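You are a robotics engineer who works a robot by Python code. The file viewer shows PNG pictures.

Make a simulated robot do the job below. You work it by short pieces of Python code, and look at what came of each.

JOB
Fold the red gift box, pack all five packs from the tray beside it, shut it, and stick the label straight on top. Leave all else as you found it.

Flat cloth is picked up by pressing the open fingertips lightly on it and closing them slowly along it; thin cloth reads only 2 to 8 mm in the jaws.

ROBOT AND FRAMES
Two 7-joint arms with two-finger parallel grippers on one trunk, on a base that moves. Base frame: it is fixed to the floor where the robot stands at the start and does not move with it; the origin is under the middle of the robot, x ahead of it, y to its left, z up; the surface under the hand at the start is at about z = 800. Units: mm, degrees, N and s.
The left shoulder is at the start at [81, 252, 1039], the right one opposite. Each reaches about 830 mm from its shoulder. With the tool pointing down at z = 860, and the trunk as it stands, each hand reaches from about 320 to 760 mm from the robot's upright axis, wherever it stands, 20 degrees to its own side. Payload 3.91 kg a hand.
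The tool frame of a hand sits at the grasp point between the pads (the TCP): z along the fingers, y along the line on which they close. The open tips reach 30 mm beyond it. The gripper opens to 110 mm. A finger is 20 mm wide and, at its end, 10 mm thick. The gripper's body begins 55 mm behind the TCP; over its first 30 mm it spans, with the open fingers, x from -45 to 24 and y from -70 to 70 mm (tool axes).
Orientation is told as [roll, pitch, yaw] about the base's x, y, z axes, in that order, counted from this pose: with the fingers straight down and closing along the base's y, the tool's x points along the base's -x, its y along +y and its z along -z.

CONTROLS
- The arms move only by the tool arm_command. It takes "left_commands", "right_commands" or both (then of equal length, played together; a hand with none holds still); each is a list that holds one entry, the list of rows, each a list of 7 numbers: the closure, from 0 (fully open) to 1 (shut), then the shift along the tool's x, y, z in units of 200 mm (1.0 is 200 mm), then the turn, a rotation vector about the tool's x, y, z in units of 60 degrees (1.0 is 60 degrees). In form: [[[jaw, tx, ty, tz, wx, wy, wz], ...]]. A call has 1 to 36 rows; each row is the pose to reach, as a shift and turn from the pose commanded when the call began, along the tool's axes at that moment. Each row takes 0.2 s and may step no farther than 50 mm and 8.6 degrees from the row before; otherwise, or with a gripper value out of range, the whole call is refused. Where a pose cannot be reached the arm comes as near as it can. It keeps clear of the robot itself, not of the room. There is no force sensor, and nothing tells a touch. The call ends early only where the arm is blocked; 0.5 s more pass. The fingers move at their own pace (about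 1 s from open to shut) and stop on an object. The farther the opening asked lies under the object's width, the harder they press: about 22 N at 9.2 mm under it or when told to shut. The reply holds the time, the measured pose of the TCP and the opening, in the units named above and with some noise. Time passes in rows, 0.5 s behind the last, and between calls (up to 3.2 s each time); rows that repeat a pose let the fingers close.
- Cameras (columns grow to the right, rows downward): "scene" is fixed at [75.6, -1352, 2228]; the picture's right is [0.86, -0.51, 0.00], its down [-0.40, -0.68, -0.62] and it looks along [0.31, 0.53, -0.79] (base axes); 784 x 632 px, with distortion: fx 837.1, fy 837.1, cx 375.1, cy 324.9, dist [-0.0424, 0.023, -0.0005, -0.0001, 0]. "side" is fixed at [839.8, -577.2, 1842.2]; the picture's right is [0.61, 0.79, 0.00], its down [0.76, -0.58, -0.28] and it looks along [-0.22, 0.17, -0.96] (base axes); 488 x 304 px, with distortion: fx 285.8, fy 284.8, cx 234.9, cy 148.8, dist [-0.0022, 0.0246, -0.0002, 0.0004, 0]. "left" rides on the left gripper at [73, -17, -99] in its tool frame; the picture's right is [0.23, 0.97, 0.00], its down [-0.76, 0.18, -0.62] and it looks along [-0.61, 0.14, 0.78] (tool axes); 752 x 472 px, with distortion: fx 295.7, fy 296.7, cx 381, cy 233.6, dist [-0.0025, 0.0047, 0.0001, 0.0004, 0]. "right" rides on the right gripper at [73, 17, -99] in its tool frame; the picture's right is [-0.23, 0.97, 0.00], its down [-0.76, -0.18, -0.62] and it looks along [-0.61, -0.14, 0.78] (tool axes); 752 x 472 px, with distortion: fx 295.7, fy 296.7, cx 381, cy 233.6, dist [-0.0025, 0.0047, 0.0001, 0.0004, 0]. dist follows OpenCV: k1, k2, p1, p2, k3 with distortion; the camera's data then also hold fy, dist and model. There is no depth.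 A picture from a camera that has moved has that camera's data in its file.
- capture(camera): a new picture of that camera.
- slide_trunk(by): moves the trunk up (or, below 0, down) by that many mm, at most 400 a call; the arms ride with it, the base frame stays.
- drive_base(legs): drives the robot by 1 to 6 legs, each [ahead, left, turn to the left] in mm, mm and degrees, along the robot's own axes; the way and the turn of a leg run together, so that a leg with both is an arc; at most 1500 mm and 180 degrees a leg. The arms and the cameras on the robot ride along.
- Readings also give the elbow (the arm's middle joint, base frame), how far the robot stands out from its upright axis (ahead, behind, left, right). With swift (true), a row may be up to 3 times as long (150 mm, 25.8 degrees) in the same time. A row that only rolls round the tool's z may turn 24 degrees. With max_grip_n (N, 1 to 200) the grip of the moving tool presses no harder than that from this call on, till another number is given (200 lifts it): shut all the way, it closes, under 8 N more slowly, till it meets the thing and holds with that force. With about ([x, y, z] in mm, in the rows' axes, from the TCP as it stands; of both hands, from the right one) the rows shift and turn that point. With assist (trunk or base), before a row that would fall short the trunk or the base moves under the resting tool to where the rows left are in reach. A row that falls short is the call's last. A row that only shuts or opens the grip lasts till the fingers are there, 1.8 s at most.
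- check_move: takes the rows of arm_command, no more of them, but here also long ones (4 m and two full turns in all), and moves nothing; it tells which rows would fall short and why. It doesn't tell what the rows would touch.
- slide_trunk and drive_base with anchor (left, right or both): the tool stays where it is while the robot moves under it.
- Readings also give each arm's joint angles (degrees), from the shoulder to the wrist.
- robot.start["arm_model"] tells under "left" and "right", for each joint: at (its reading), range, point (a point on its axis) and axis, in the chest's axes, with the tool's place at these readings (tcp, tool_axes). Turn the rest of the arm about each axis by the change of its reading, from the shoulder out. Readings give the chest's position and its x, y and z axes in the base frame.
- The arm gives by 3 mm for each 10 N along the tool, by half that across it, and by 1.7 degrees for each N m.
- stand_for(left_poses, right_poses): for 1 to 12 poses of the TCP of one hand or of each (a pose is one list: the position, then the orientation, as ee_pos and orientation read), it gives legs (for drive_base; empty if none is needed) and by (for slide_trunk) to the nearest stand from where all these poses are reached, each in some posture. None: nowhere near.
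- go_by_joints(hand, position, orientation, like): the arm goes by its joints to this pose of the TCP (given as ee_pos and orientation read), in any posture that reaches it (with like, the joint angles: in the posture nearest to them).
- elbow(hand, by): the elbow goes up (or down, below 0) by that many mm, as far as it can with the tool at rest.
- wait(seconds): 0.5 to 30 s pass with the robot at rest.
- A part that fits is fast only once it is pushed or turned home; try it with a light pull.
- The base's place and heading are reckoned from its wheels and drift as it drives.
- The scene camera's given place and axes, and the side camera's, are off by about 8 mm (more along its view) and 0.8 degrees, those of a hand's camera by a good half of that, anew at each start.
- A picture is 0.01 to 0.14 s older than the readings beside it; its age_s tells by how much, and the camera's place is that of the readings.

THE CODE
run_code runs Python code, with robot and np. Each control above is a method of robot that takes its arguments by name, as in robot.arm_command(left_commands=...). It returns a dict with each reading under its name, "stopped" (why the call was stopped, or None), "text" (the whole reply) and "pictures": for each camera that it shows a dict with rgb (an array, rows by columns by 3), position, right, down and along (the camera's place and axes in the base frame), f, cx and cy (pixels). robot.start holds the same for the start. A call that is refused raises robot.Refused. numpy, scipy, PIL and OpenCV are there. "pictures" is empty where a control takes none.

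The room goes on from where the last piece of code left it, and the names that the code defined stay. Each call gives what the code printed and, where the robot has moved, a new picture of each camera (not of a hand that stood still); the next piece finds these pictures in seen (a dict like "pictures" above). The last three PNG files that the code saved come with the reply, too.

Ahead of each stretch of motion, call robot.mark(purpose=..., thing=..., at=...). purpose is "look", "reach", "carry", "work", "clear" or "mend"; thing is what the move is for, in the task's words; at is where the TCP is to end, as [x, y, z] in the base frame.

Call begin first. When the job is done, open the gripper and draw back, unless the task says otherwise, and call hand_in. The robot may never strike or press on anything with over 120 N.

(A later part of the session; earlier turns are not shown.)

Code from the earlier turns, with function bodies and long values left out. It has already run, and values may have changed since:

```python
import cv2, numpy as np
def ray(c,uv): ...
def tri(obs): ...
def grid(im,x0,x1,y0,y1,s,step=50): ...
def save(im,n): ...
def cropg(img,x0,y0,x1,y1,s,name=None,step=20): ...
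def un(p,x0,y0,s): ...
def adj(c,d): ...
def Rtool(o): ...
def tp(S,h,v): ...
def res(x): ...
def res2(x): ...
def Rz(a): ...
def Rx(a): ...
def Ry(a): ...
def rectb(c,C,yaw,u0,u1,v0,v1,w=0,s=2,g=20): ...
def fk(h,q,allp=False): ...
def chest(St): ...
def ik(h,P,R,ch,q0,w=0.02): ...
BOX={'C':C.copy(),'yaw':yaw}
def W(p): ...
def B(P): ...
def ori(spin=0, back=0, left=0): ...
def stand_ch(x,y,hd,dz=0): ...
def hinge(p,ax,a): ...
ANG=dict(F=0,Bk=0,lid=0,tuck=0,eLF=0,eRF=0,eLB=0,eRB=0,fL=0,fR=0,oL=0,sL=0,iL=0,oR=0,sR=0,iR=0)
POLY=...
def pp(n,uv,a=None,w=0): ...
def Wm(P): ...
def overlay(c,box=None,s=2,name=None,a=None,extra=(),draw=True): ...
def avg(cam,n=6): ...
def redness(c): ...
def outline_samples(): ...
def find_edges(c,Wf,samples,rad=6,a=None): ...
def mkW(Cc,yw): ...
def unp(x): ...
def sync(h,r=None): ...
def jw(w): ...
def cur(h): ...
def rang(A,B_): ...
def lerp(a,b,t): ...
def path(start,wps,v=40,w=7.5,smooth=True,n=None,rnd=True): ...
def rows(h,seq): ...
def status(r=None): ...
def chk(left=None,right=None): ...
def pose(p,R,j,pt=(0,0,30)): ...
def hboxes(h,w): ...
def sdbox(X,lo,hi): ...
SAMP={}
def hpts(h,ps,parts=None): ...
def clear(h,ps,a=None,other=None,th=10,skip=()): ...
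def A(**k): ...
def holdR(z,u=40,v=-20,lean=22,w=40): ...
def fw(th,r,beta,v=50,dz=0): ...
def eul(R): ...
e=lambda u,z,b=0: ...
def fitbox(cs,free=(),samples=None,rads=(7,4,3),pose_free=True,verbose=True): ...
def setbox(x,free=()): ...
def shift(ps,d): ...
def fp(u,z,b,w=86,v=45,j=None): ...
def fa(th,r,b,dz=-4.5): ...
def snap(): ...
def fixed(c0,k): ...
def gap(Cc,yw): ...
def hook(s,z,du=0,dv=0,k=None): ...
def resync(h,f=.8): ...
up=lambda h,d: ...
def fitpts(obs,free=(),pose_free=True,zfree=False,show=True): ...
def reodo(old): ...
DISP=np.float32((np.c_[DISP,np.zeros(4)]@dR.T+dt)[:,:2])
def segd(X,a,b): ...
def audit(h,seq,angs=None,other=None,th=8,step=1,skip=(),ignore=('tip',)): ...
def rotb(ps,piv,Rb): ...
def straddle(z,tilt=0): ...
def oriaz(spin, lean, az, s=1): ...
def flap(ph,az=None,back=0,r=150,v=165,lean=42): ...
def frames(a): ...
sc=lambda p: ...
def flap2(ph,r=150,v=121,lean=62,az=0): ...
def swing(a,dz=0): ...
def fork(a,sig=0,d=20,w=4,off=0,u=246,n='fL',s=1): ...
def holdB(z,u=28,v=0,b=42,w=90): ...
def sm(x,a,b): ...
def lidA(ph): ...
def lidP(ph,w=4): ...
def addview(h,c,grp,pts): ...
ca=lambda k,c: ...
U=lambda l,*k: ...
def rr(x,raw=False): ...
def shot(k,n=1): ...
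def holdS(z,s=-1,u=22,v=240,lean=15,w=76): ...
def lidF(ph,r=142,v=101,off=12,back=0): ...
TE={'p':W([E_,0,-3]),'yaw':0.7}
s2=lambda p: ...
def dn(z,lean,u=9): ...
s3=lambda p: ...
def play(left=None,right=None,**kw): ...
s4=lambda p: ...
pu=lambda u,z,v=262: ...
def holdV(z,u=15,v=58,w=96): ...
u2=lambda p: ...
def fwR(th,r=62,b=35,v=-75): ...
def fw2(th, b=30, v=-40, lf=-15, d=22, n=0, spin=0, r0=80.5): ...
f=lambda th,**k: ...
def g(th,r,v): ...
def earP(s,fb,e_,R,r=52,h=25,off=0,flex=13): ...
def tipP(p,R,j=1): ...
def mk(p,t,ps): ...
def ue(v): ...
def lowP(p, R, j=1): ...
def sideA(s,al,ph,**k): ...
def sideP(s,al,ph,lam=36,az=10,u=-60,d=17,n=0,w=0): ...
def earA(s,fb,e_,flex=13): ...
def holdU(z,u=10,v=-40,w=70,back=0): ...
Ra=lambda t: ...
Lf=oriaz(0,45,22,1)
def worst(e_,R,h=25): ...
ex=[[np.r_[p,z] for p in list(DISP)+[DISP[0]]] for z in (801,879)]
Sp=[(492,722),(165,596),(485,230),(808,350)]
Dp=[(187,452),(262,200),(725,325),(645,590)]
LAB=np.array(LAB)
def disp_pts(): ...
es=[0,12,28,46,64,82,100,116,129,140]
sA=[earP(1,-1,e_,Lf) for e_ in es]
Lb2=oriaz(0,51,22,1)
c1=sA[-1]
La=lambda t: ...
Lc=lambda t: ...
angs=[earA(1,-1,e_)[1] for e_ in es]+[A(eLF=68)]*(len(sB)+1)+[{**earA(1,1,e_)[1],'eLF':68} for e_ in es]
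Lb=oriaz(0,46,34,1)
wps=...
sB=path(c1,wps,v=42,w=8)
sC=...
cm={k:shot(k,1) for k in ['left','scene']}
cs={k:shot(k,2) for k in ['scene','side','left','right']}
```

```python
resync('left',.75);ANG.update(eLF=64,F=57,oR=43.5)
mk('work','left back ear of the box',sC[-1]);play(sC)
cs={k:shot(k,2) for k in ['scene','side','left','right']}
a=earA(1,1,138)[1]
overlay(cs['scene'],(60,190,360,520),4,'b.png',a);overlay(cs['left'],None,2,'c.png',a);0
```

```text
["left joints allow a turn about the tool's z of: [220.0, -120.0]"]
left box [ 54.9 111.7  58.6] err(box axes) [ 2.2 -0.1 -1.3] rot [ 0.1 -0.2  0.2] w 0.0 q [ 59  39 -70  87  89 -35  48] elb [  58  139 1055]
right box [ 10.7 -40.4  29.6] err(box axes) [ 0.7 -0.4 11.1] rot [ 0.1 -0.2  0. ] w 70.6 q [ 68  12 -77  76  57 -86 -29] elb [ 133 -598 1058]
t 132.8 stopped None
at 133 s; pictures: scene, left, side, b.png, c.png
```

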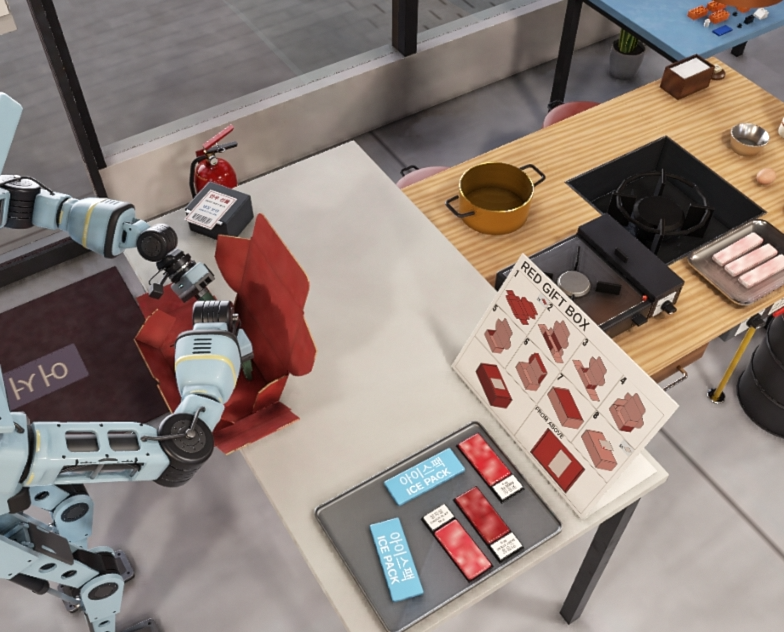

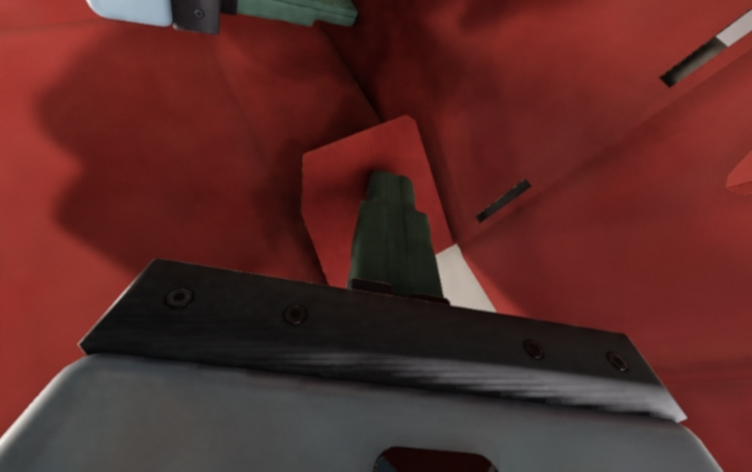

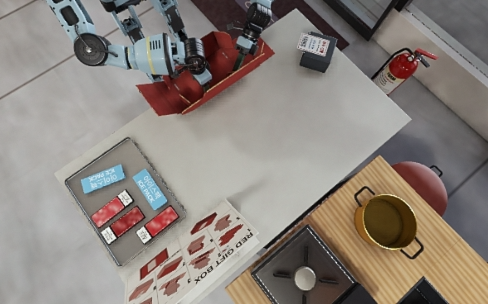

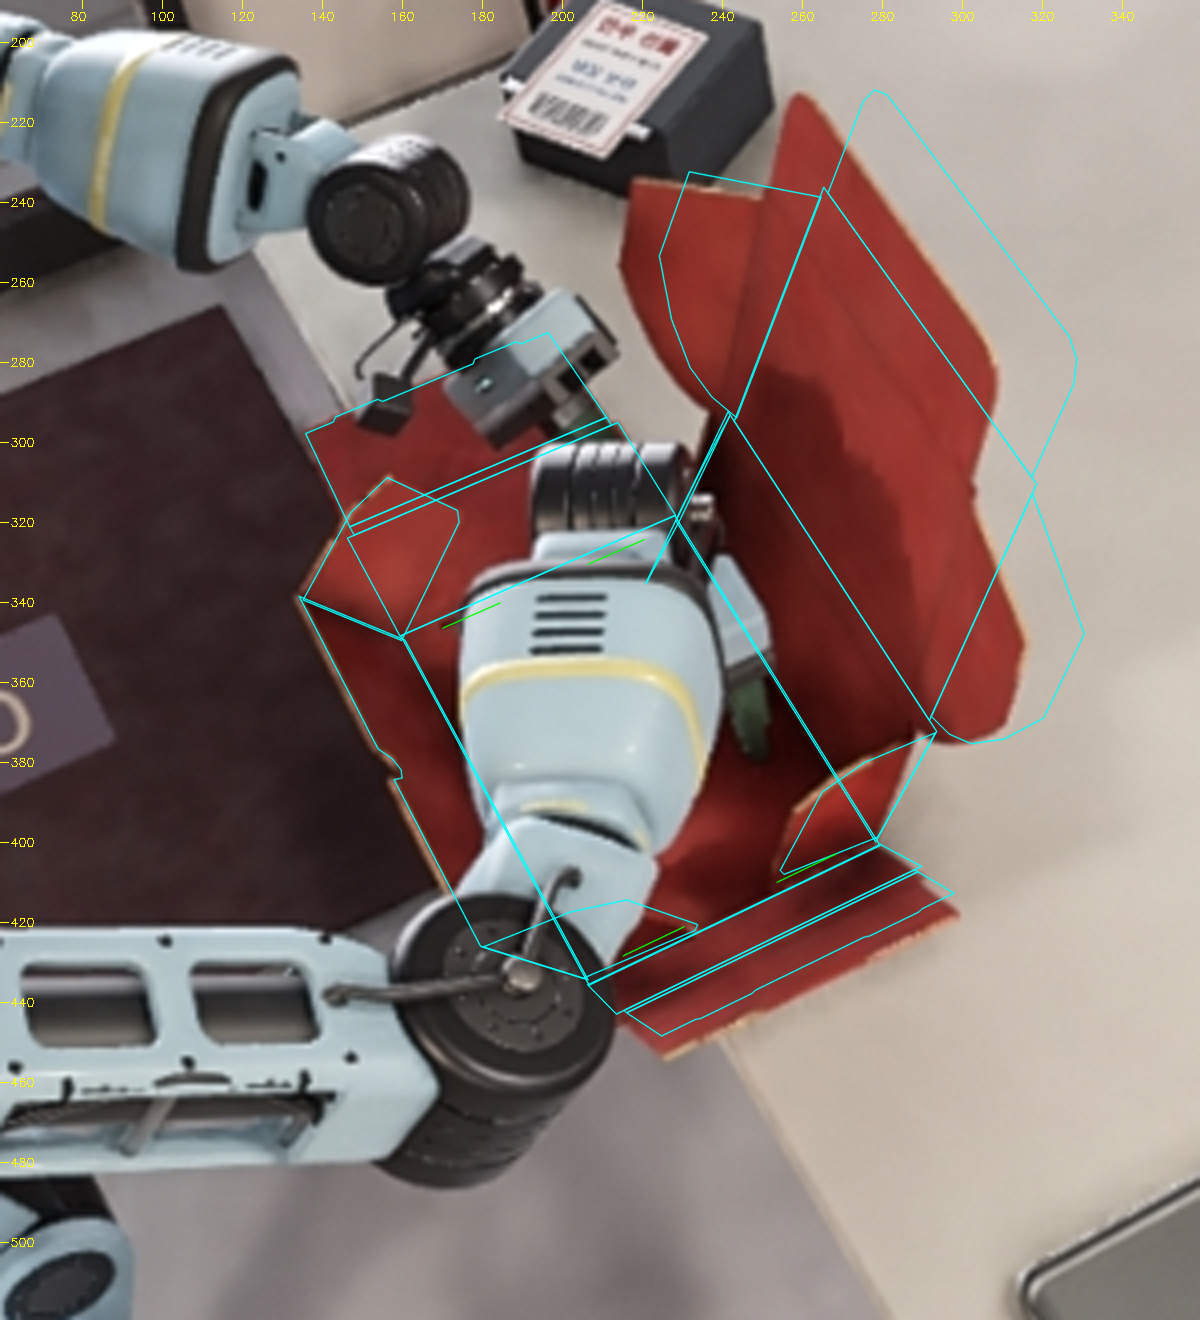

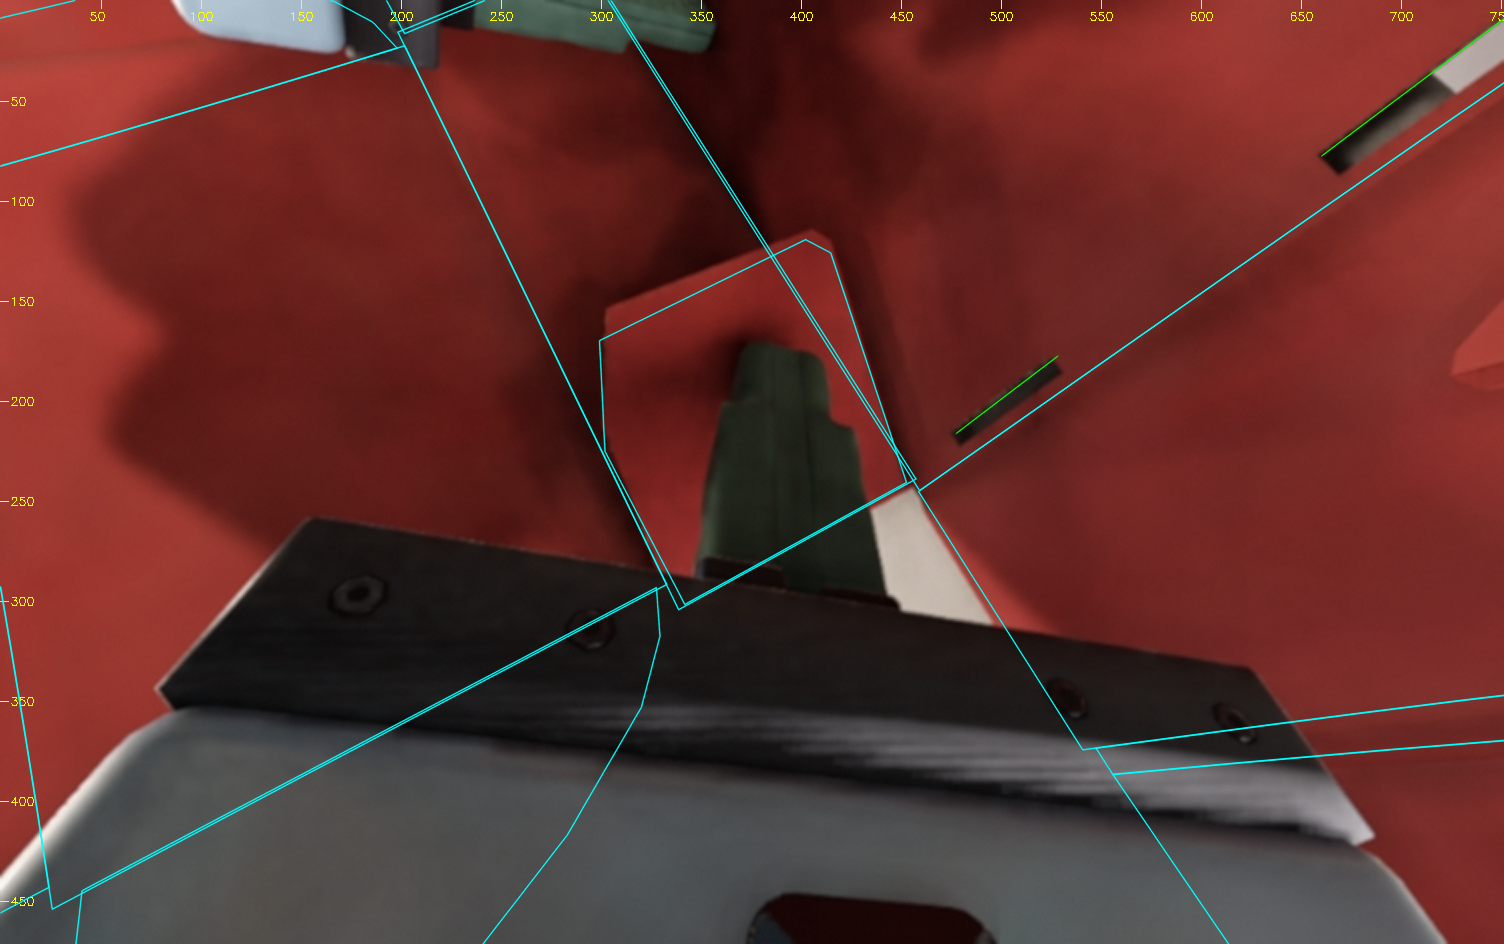

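```python
S=cs['scene'];U4=lambda p:un(p,60,190,4)
ANG['Bk']=66
x=fitpts([(S,'tuck',(394,96),U4((806,94))),(S,'tuck',(394,-96),U4((995,366))),(S,'fL',(288,188),U4((632,180))),(S,'fL',(232,188),U4((620,266))),(S,'fR',(288,-188),U4((1026,644))),(S,'eRB',(144,-201.5),U4((795,812))),(S,'Bk',(161,-125),U4((918,733))),(S,'iR',(75,-294),U4((960,913))),(S,'iR',(-75,-294),U4((665,1060)))],free=('Bk','lid','fL','eRB','oR'),pose_free=False)
setbox(x,('Bk','lid','fL','eRB','oR'));ANG['eLB']=72
X=pp('fL',SAMP['fL']);print('flap min u below z 168:',X[X[:,2]<168][:,0].min())
BOX['C']=BOX['C']+[0,1,0]
c0=cur('left');pre=sideP(1,0,0,d=27,n=-8,u=-61)
La=lambda t: lerp(c0,pre,t)[1]
wps=[tipP([32,135,44],La(.1)),tipP([25,205,42],La(.4)),lowP([-25,300,24],La(.8)),lowP([-64,330,10],La(1)),pre]
s1=path(c0,wps,v=44,w=8)
AP=[(0,0),(3,4),(10,8),(20,8),(31,8),(43,8),(55,9),(67,10),(79,12),(89,15),(97,19),(103,23)]
s2_=[sideP(1,*ap,u=-61) for ap in AP]
angs=[ANG]*len(s1)+[sideA(1,*ap) for ap in AP]
audit('left',s1+s2_,angs,cur('right'),th=8,ignore=('tip-:iL',))
for p in s1[-4:]+s2_[:2]:
    X=hpts('left',p);X=X[X[:,2]<803];print('gap to table edge', (TE['p'][0]+.012*(-300-X[:,1])-X[:,0]).min().round(1) if len(X) else None,B(p[0]+30*p[1][:,2]).round())
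chk(s1+s2_)
```

```text
shift [-0. -0.  0.] yaw 0.39 dz -0.0 {'Bk': 67.5, 'lid': 3.6, 'fL': 35.7, 'eRB': 74.1, 'oR': 39.7} res [ 1.4 10.   1.2  0.6  1.7  0.3  1.7  0.9  2.7]
flap min u below z 168: 94.43611785804713
0 ik 0.0 53 elz 1061 {'tip+:eLB': 3.7, 'fin+:eLB': -7.2, 'fin-:eLB': -5.1, 'zmin': 34.7, 'fore': 138}
1 ik 0.0 50 elz 1072 {'tip+:eLB': -1.0, 'tip-:eLB': -4.4, 'zmin': 35.9, 'fore': 156}
2 ik 0.0 51 elz 1083 {'zmin': 34.9, 'fore': 174}
3 ik 0.0 51 elz 1093 {'zmin': 32.0, 'fore': 192}
4 ik 0.0 51 elz 1104 {'zmin': 28.0, 'fore': 211}
5 ik 0.0 50 elz 1115 {'zmin': 22.1, 'fore': 230}
6 ik 0.0 48 elz 1124 {'zmin': 7.1, 'fore': 241}
7 ik 0.0 51 elz 1103 {'zmin': -27.8, 'fore': 208}
8 ik 0.0 52 elz 1092 {'fin-:iL': 4.5, 'zmin': -41.3, 'fore': 194}
9 ik 0.0 50 elz 1098 {'zmin': -28.5, 'fore': 202}
10 ik 0.0 48 elz 1105 {'zmin': -13.8, 'fore': 202}
11 ik 0.0 44 elz 1117 {'zmin': 12.4, 'fore': 202}
12 ik 0.0 39 elz 1127 {'zmin': 40.2, 'fore': 201}
13 ik 0.0 35 elz 1134 {'zmin': 68.4, 'fore': 201}
14 ik 0.0 31 elz 1136 {'zmin': 95.2, 'fore': 200}
15 ik 0.0 27 elz 1133 {'zmin': 115.9, 'fore': 200}
16 ik 0.0 25 elz 1126 {'zmin': 129.9, 'fore': 201}
17 ik 0.0 24 elz 1116 {'zmin': 137.3, 'fore': 203}
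18 ik 0.0 23 elz 1105 {'tip+:iL': 7.0, 'zmin': 137.3, 'fore': 206}
19 ik 0.0 24 elz 1094 {'tip+:iL': 5.3, 'zmin': 132.2, 'fore': 208}
20 ik 0.0 25 elz 1086 {'tip+:iL': 3.8, 'zmin': 124.9, 'fore': 192}
gap to table edge None [-29. 299.  28.]
gap to table edge None [-58. 322.  13.]
gap to table edge 12.9 [-63. 305. -22.]
gap to table edge 12.6 [-62. 296. -35.]
gap to table edge 12.6 [-62. 295. -23.]
gap to table edge 12.6 [-62. 294.  -8.]
21 rows: every row is in reach
at 133 s; pictures: scene, side
```

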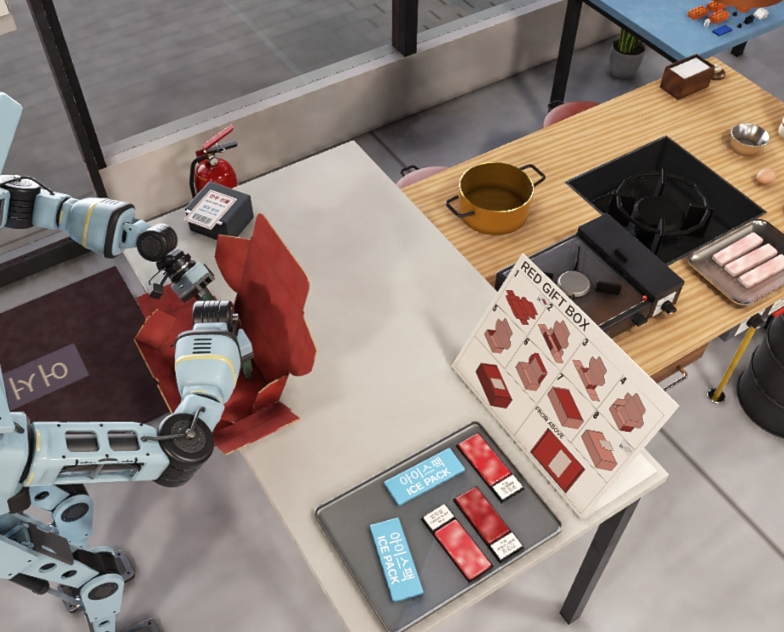

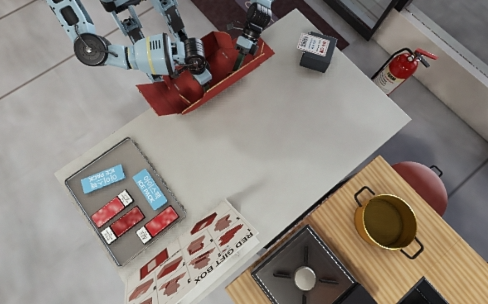

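```python
mk('reach','left side wall of the box',s1[-1]);play(s1)
cm={k:shot(k,1) for k in ['left']};overlay(cm['left'],None,2,'a.png')
mk('work','left side wall of the box',s2_[-1]);play(s2_)
cs={k:shot(k,2) for k in ['scene','side','left','right']}
a=sideA(1,103,23,eLF=110,eLB=110)
overlay(cs['scene'],(60,190,360,520),4,'b.png',a);overlay(cs['left'],None,2,'c.png',a);0
```

```text
["left joints allow a turn about the tool's z of: [190.0, -160.0]"]
left box [-65.5 316.7  -9.5] err(box axes) [0.  3.8 1.7] rot [-0.3 -0.1  0.2] w 0.0 q [ 47  64 -69  92 105 -44  15] elb [ -39  235 1100]
right box [ 10.7 -41.4  29.6] err(box axes) [ 0.7 -0.4 11.1] rot [ 0.1 -0.2  0. ] w 70.6 q [ 68  12 -77  76  57 -86 -29] elb [ 133 -598 1058]
t 135.1 stopped None
["left joints allow a turn about the tool's z of: [250.0, -100.0]"]
left box [-66.2  96.9 151.3] err(box axes) [-0.8  0.3 -3.7] rot [ 0.  -0.1  0.3] w 0.0 q [ 65  47 -69 119  74 -60  74] elb [  53  174 1096]
right box [ 10.8 -41.3  29.6] err(box axes) [ 0.8 -0.3 11.1] rot [ 0.  -0.2  0. ] w 70.6 q [ 68  12 -77  76  57 -86 -29] elb [ 136 -599 1059]
t 137.9 stopped None
at 138 s; pictures: scene, left, side, a.png, b.png, c.png
```

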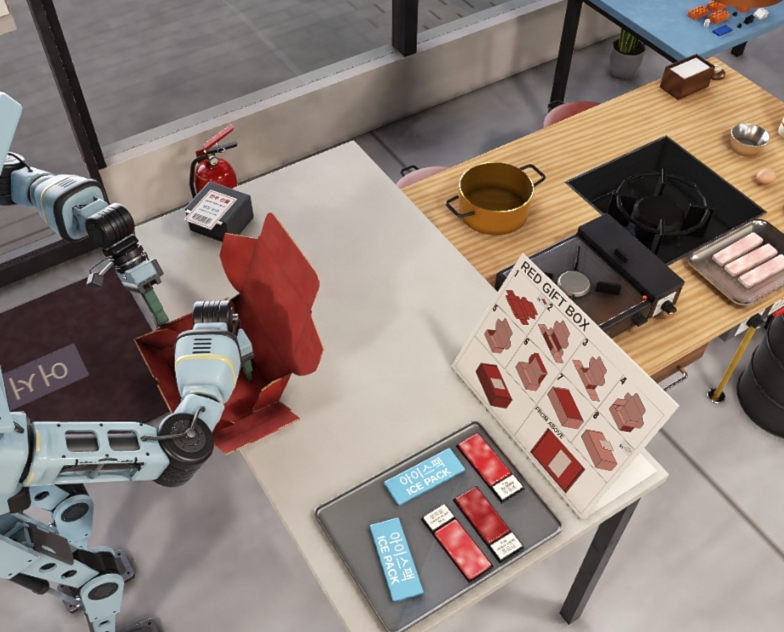

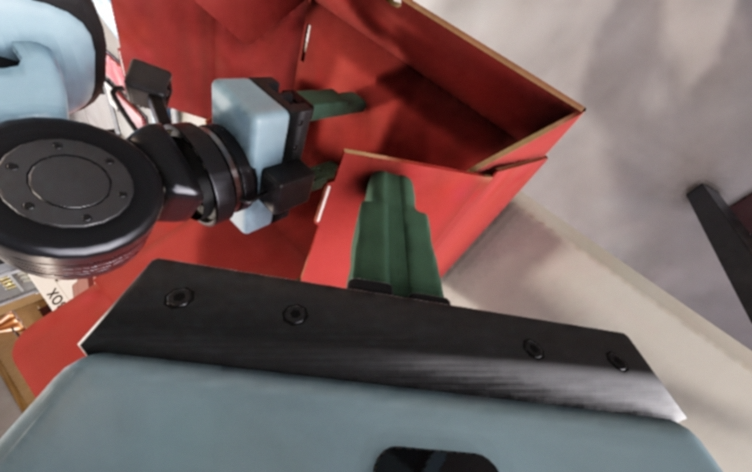

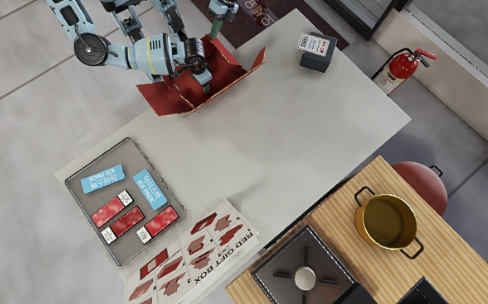

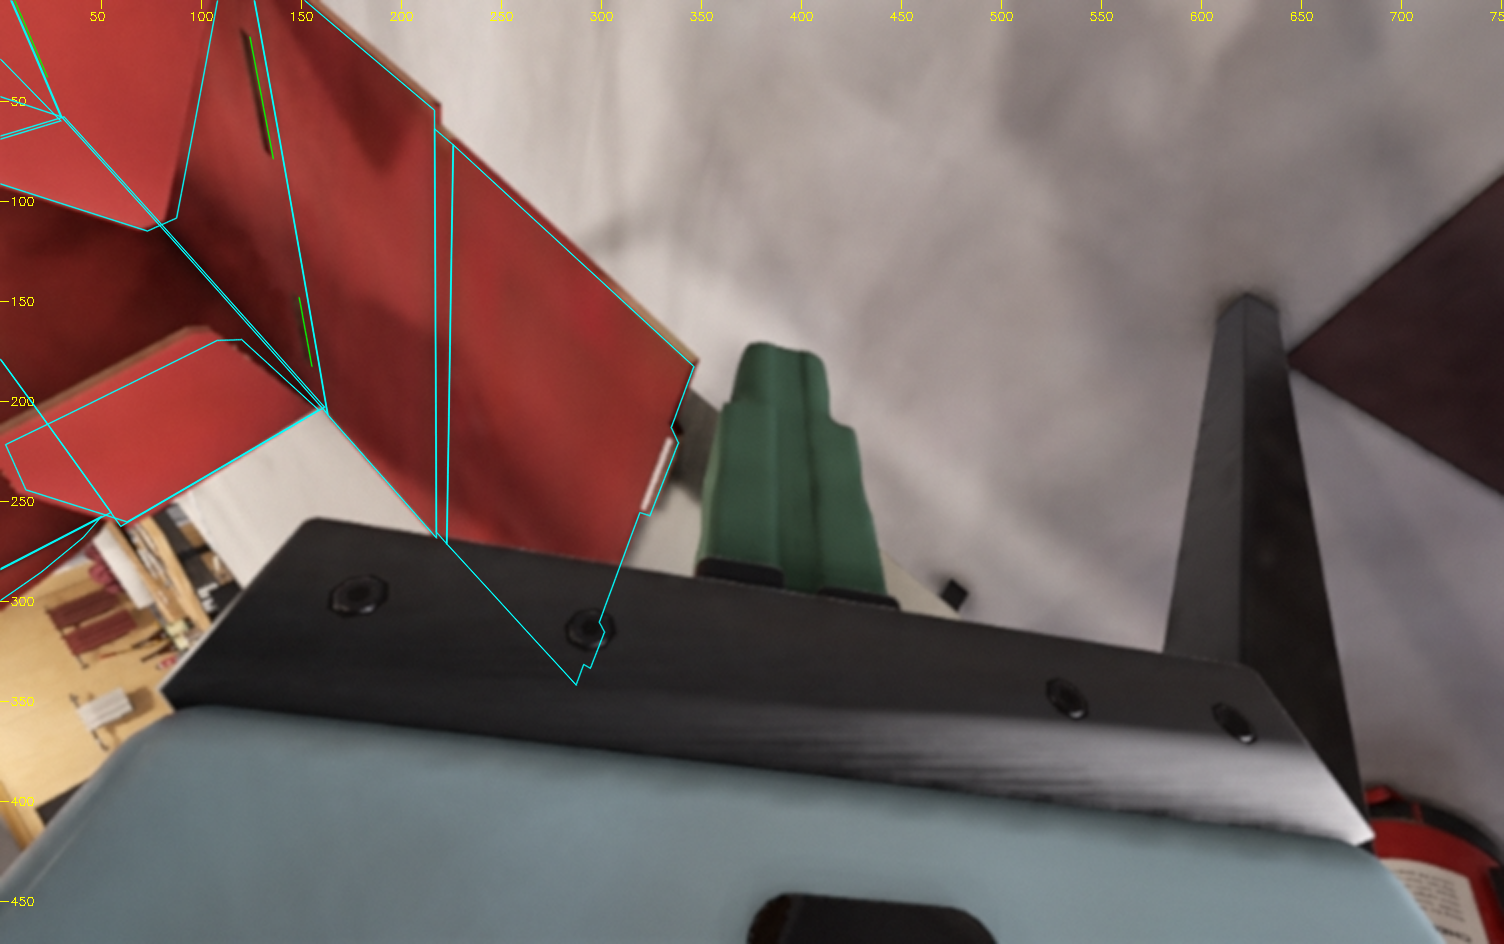

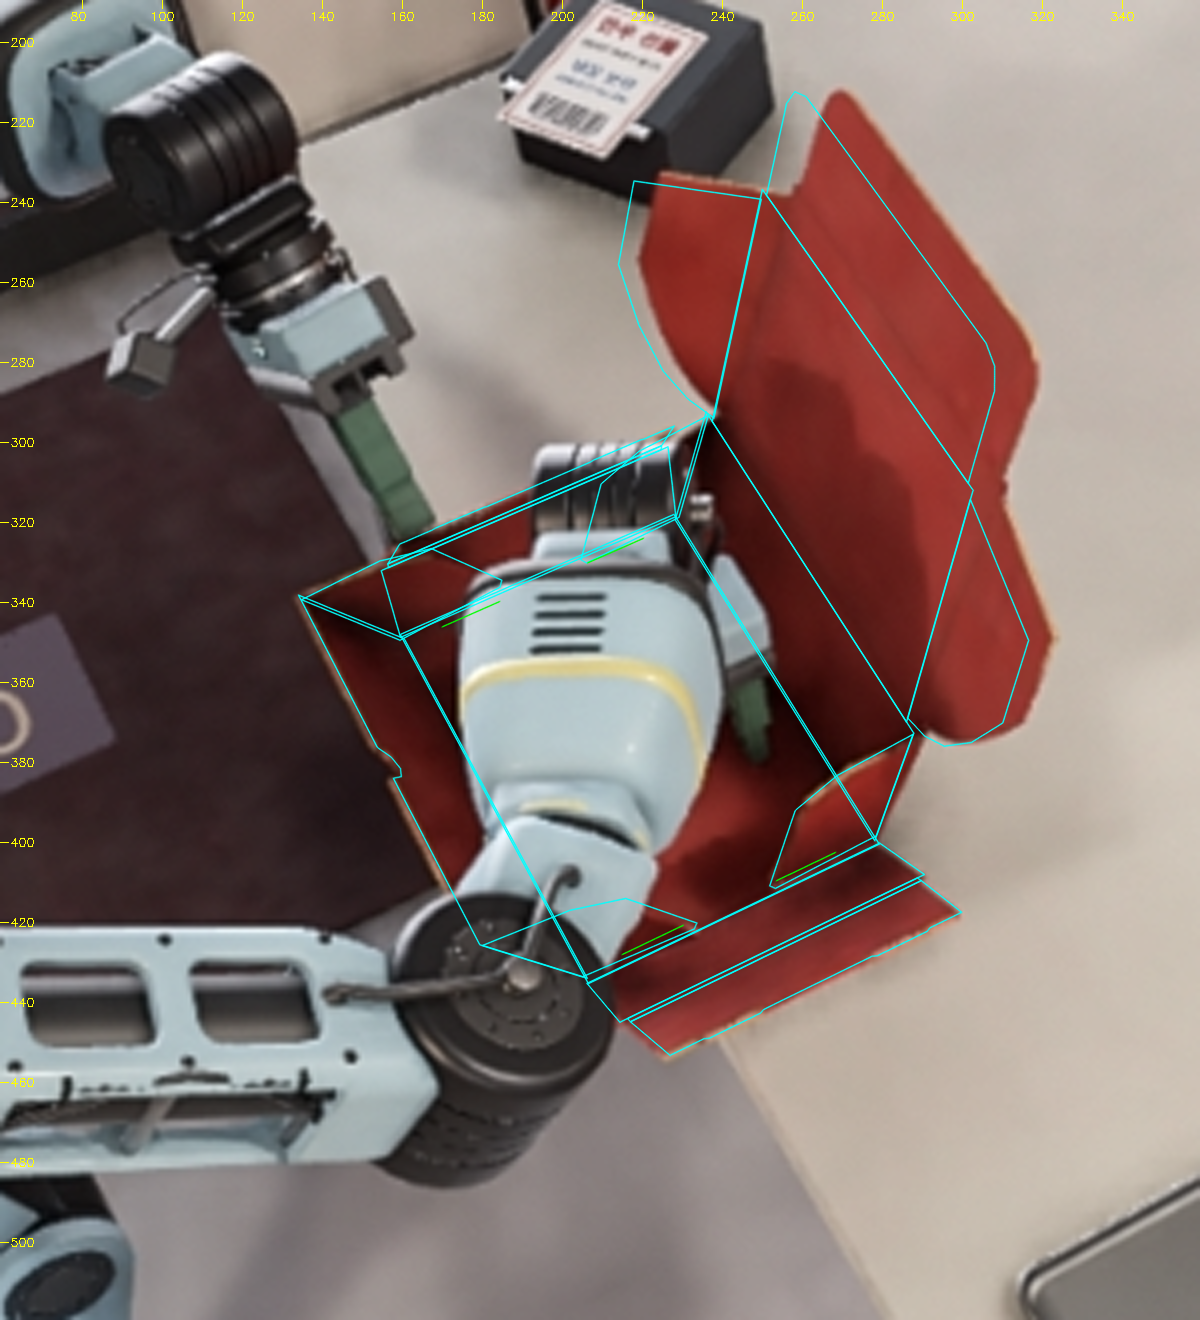

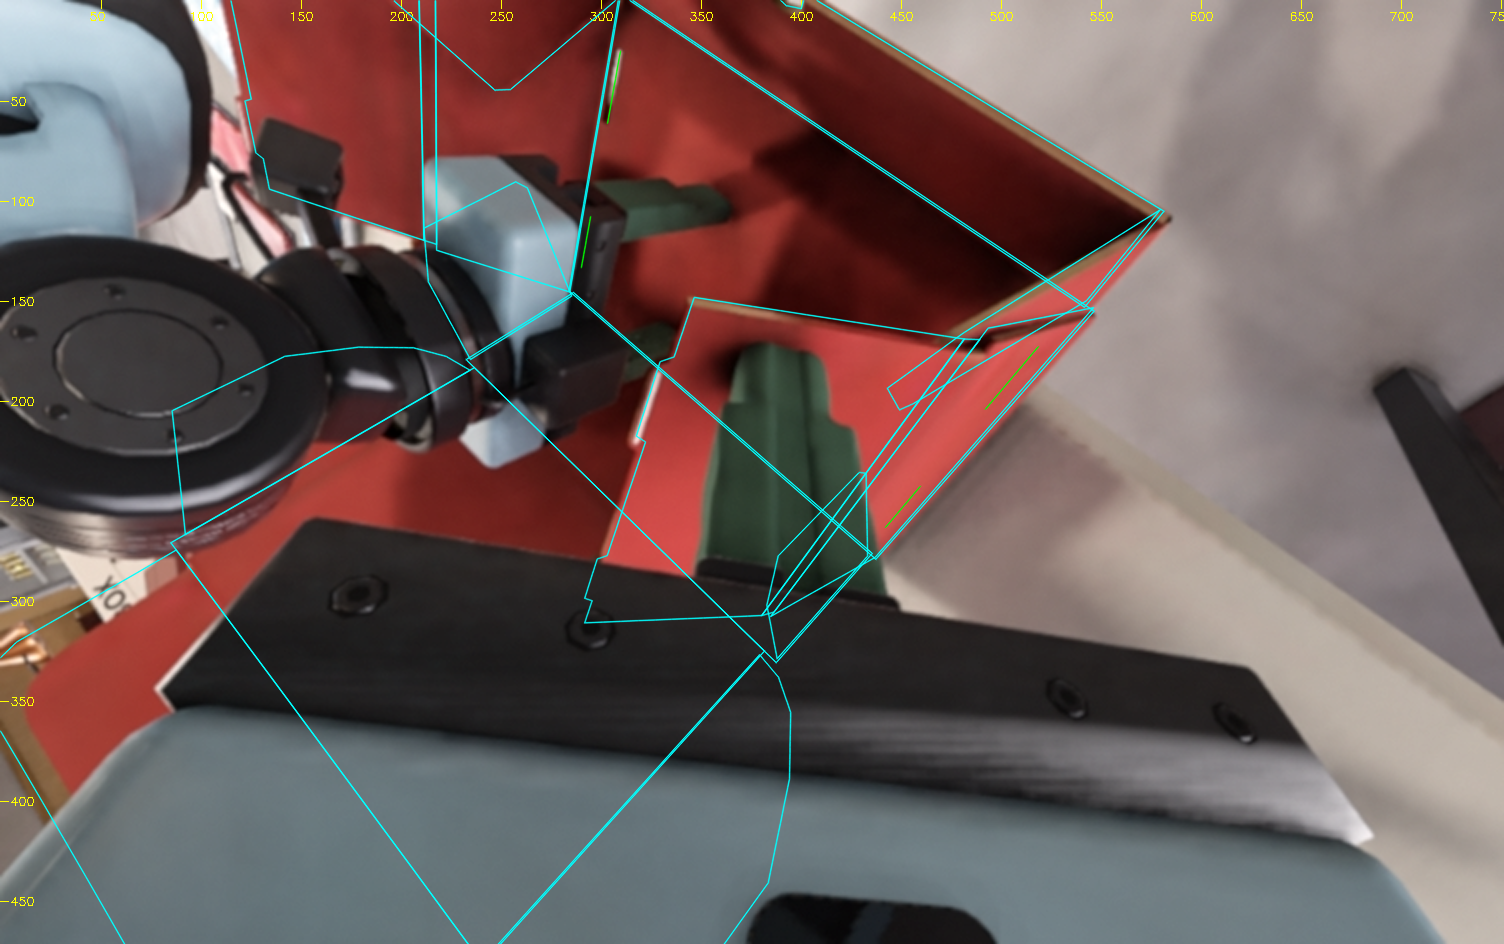

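```python
def sideP(s,al,ph,lam=36,az=10,u=-60,d=17,n=0,w=0,L=297):
    R=oriaz(0,lam,az,s);a=sideA(s,al,ph);nm='i'+('L' if s>0 else 'R');l=np.radians(lam)
    if al+ph<90-lam: p=pp(nm,[(u,s*L)],a,-3)[0]-d*np.array([0,s*np.sin(l),np.cos(l)])
    else: p=pp(nm,[(u,s*(L-d))],a,-3)[0]
    p=p+n*np.array([0,-s*np.cos(l),np.sin(l)])
    return pose(p,R,jw(w),(0,-s*(10+w/2),30))
resync('left',.4)
ANG.update(Bk=63,lid=4,oL=43,sL=2,iL=2,eLB=74)
DU=70
sL=[sideP(1,93,17,u=-60,d=18),sideP(1,80,11,u=-57,d=19,w=5,az=9),sideP(1,66,8,u=-52,d=21,w=18,az=8),sideP(1,53,6,u=-45,d=22,w=34,az=7),sideP(1,42,4,u=-35,d=22,w=50,az=6),sideP(1,35,3,u=-20,d=22,w=62,az=5)]
fin=sideP(1,35,3,u=-12+DU,d=22,w=62,az=0,L=294,lam=34)
sL+=path(sL[-1],[fin],v=18,n=7)
r0=cur('right')
p1=holdU(5,u=22,v=-20);p2=holdU(4,u=34,v=0);p3=holdU(4,u=82-45+DU,v=0)
sR=[r0]*5+[holdU(4,u=12,v=-36),p2]+path(p2,[p3],v=16,n=6)
print(len(sL),len(sR))
print([{k:v for k,v in clear('left',p,ANG,r,6,skip=tuple(POLY)).items() if k!='zmin'} for p,r in zip(sL,sR)])
print(clear('right',p2,ANG,None,10))
audit('left',[fin],None,None);chk(sL,sR)
```

```text
13 13
[{}, {}, {}, {}, {}, {}, {}, {}, {}, {}, {}, {}, {}]
{'tip+:base': 5.0, 'tip-:base': 5.0, 'tip-:Bk': 4.8, 'zmin': 4.0}
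0 ik 0.0 45 elz 1107 {'zmin': 31.7, 'fore': 164, 'disp': 20}
13 rows: every row is in reach
at 138 s; pictures: scene, side
```

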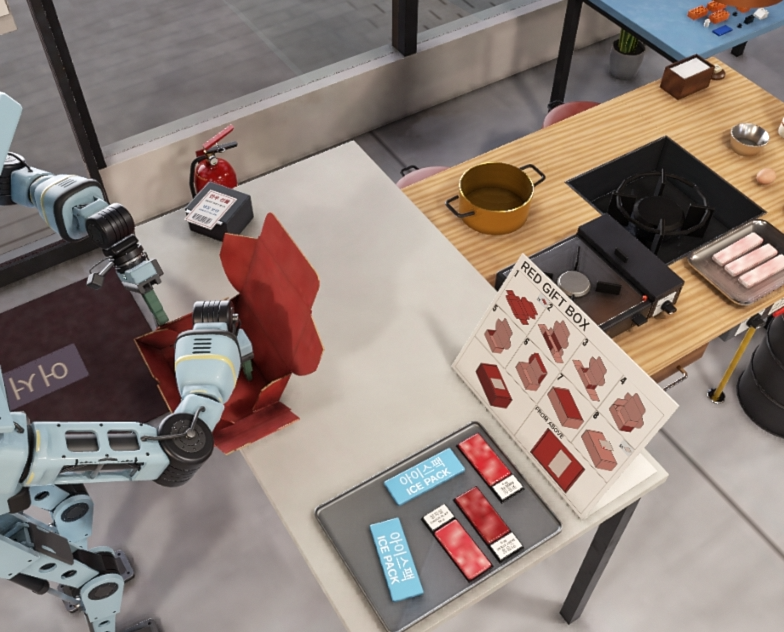

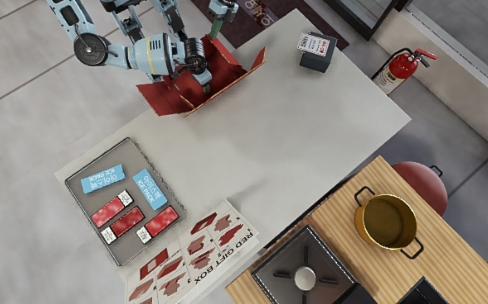

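```python
sL=[sideP(1,93,17,u=-60,d=18),sideP(1,80,11,u=-58,d=19,az=9),sideP(1,66,8,u=-55,d=21,az=8,w=5),sideP(1,53,6,u=-50,d=22,w=10,az=7),sideP(1,42,4,u=-44,d=22,w=15,az=6),sideP(1,35,3,u=-35,d=22,w=20,az=6)]
fin=sideP(1,35,3,u=-45+DU,d=22,w=30,az=6,lam=34)
sL+=path(sL[-1],[fin],v=18,n=7)
audit('left',[fin],None,None)
mk('carry','box, fully onto the table',sR[-1]);play(sL,sR)
cs={k:shot(k,2) for k in ['scene','side','left','right']}
BOX['C']=W([DU,0,0])
overlay(cs['scene'],(80,170,380,500),4,'b.png');overlay(cs['left'],None,2,'c.png');overlay(cs['right'],None,2,'a.png');0
```

```text
0 ik 0.0 52 elz 1116 {'zmin': 51.5, 'fore': 171}
["left joints allow a turn about the tool's z of: [190.0, -150.0]", "right joints allow a turn about the tool's z of: [230.0, -120.0]"]
left box [ 21.9 289.2  89.8] err(box axes) [ 0.8 -0.9 -0.5] rot [-0.2 -0.1 -0.2] w 29.5 q [ 63  56 -66  88 101 -62  24] elb [  23  212 1116]
right box [107.2  -0.3  34.6] err(box axes) [ 0.2 -0.3  0.6] rot [ 0.1 -0.1  0.1] w 70.1 q [ 77  -9 -73  31  59 -78 -50] elb [ 157 -469 1105]
t 141.7 stopped None
at 142 s; pictures: scene, right, left, side, b.png, c.png, a.png
```

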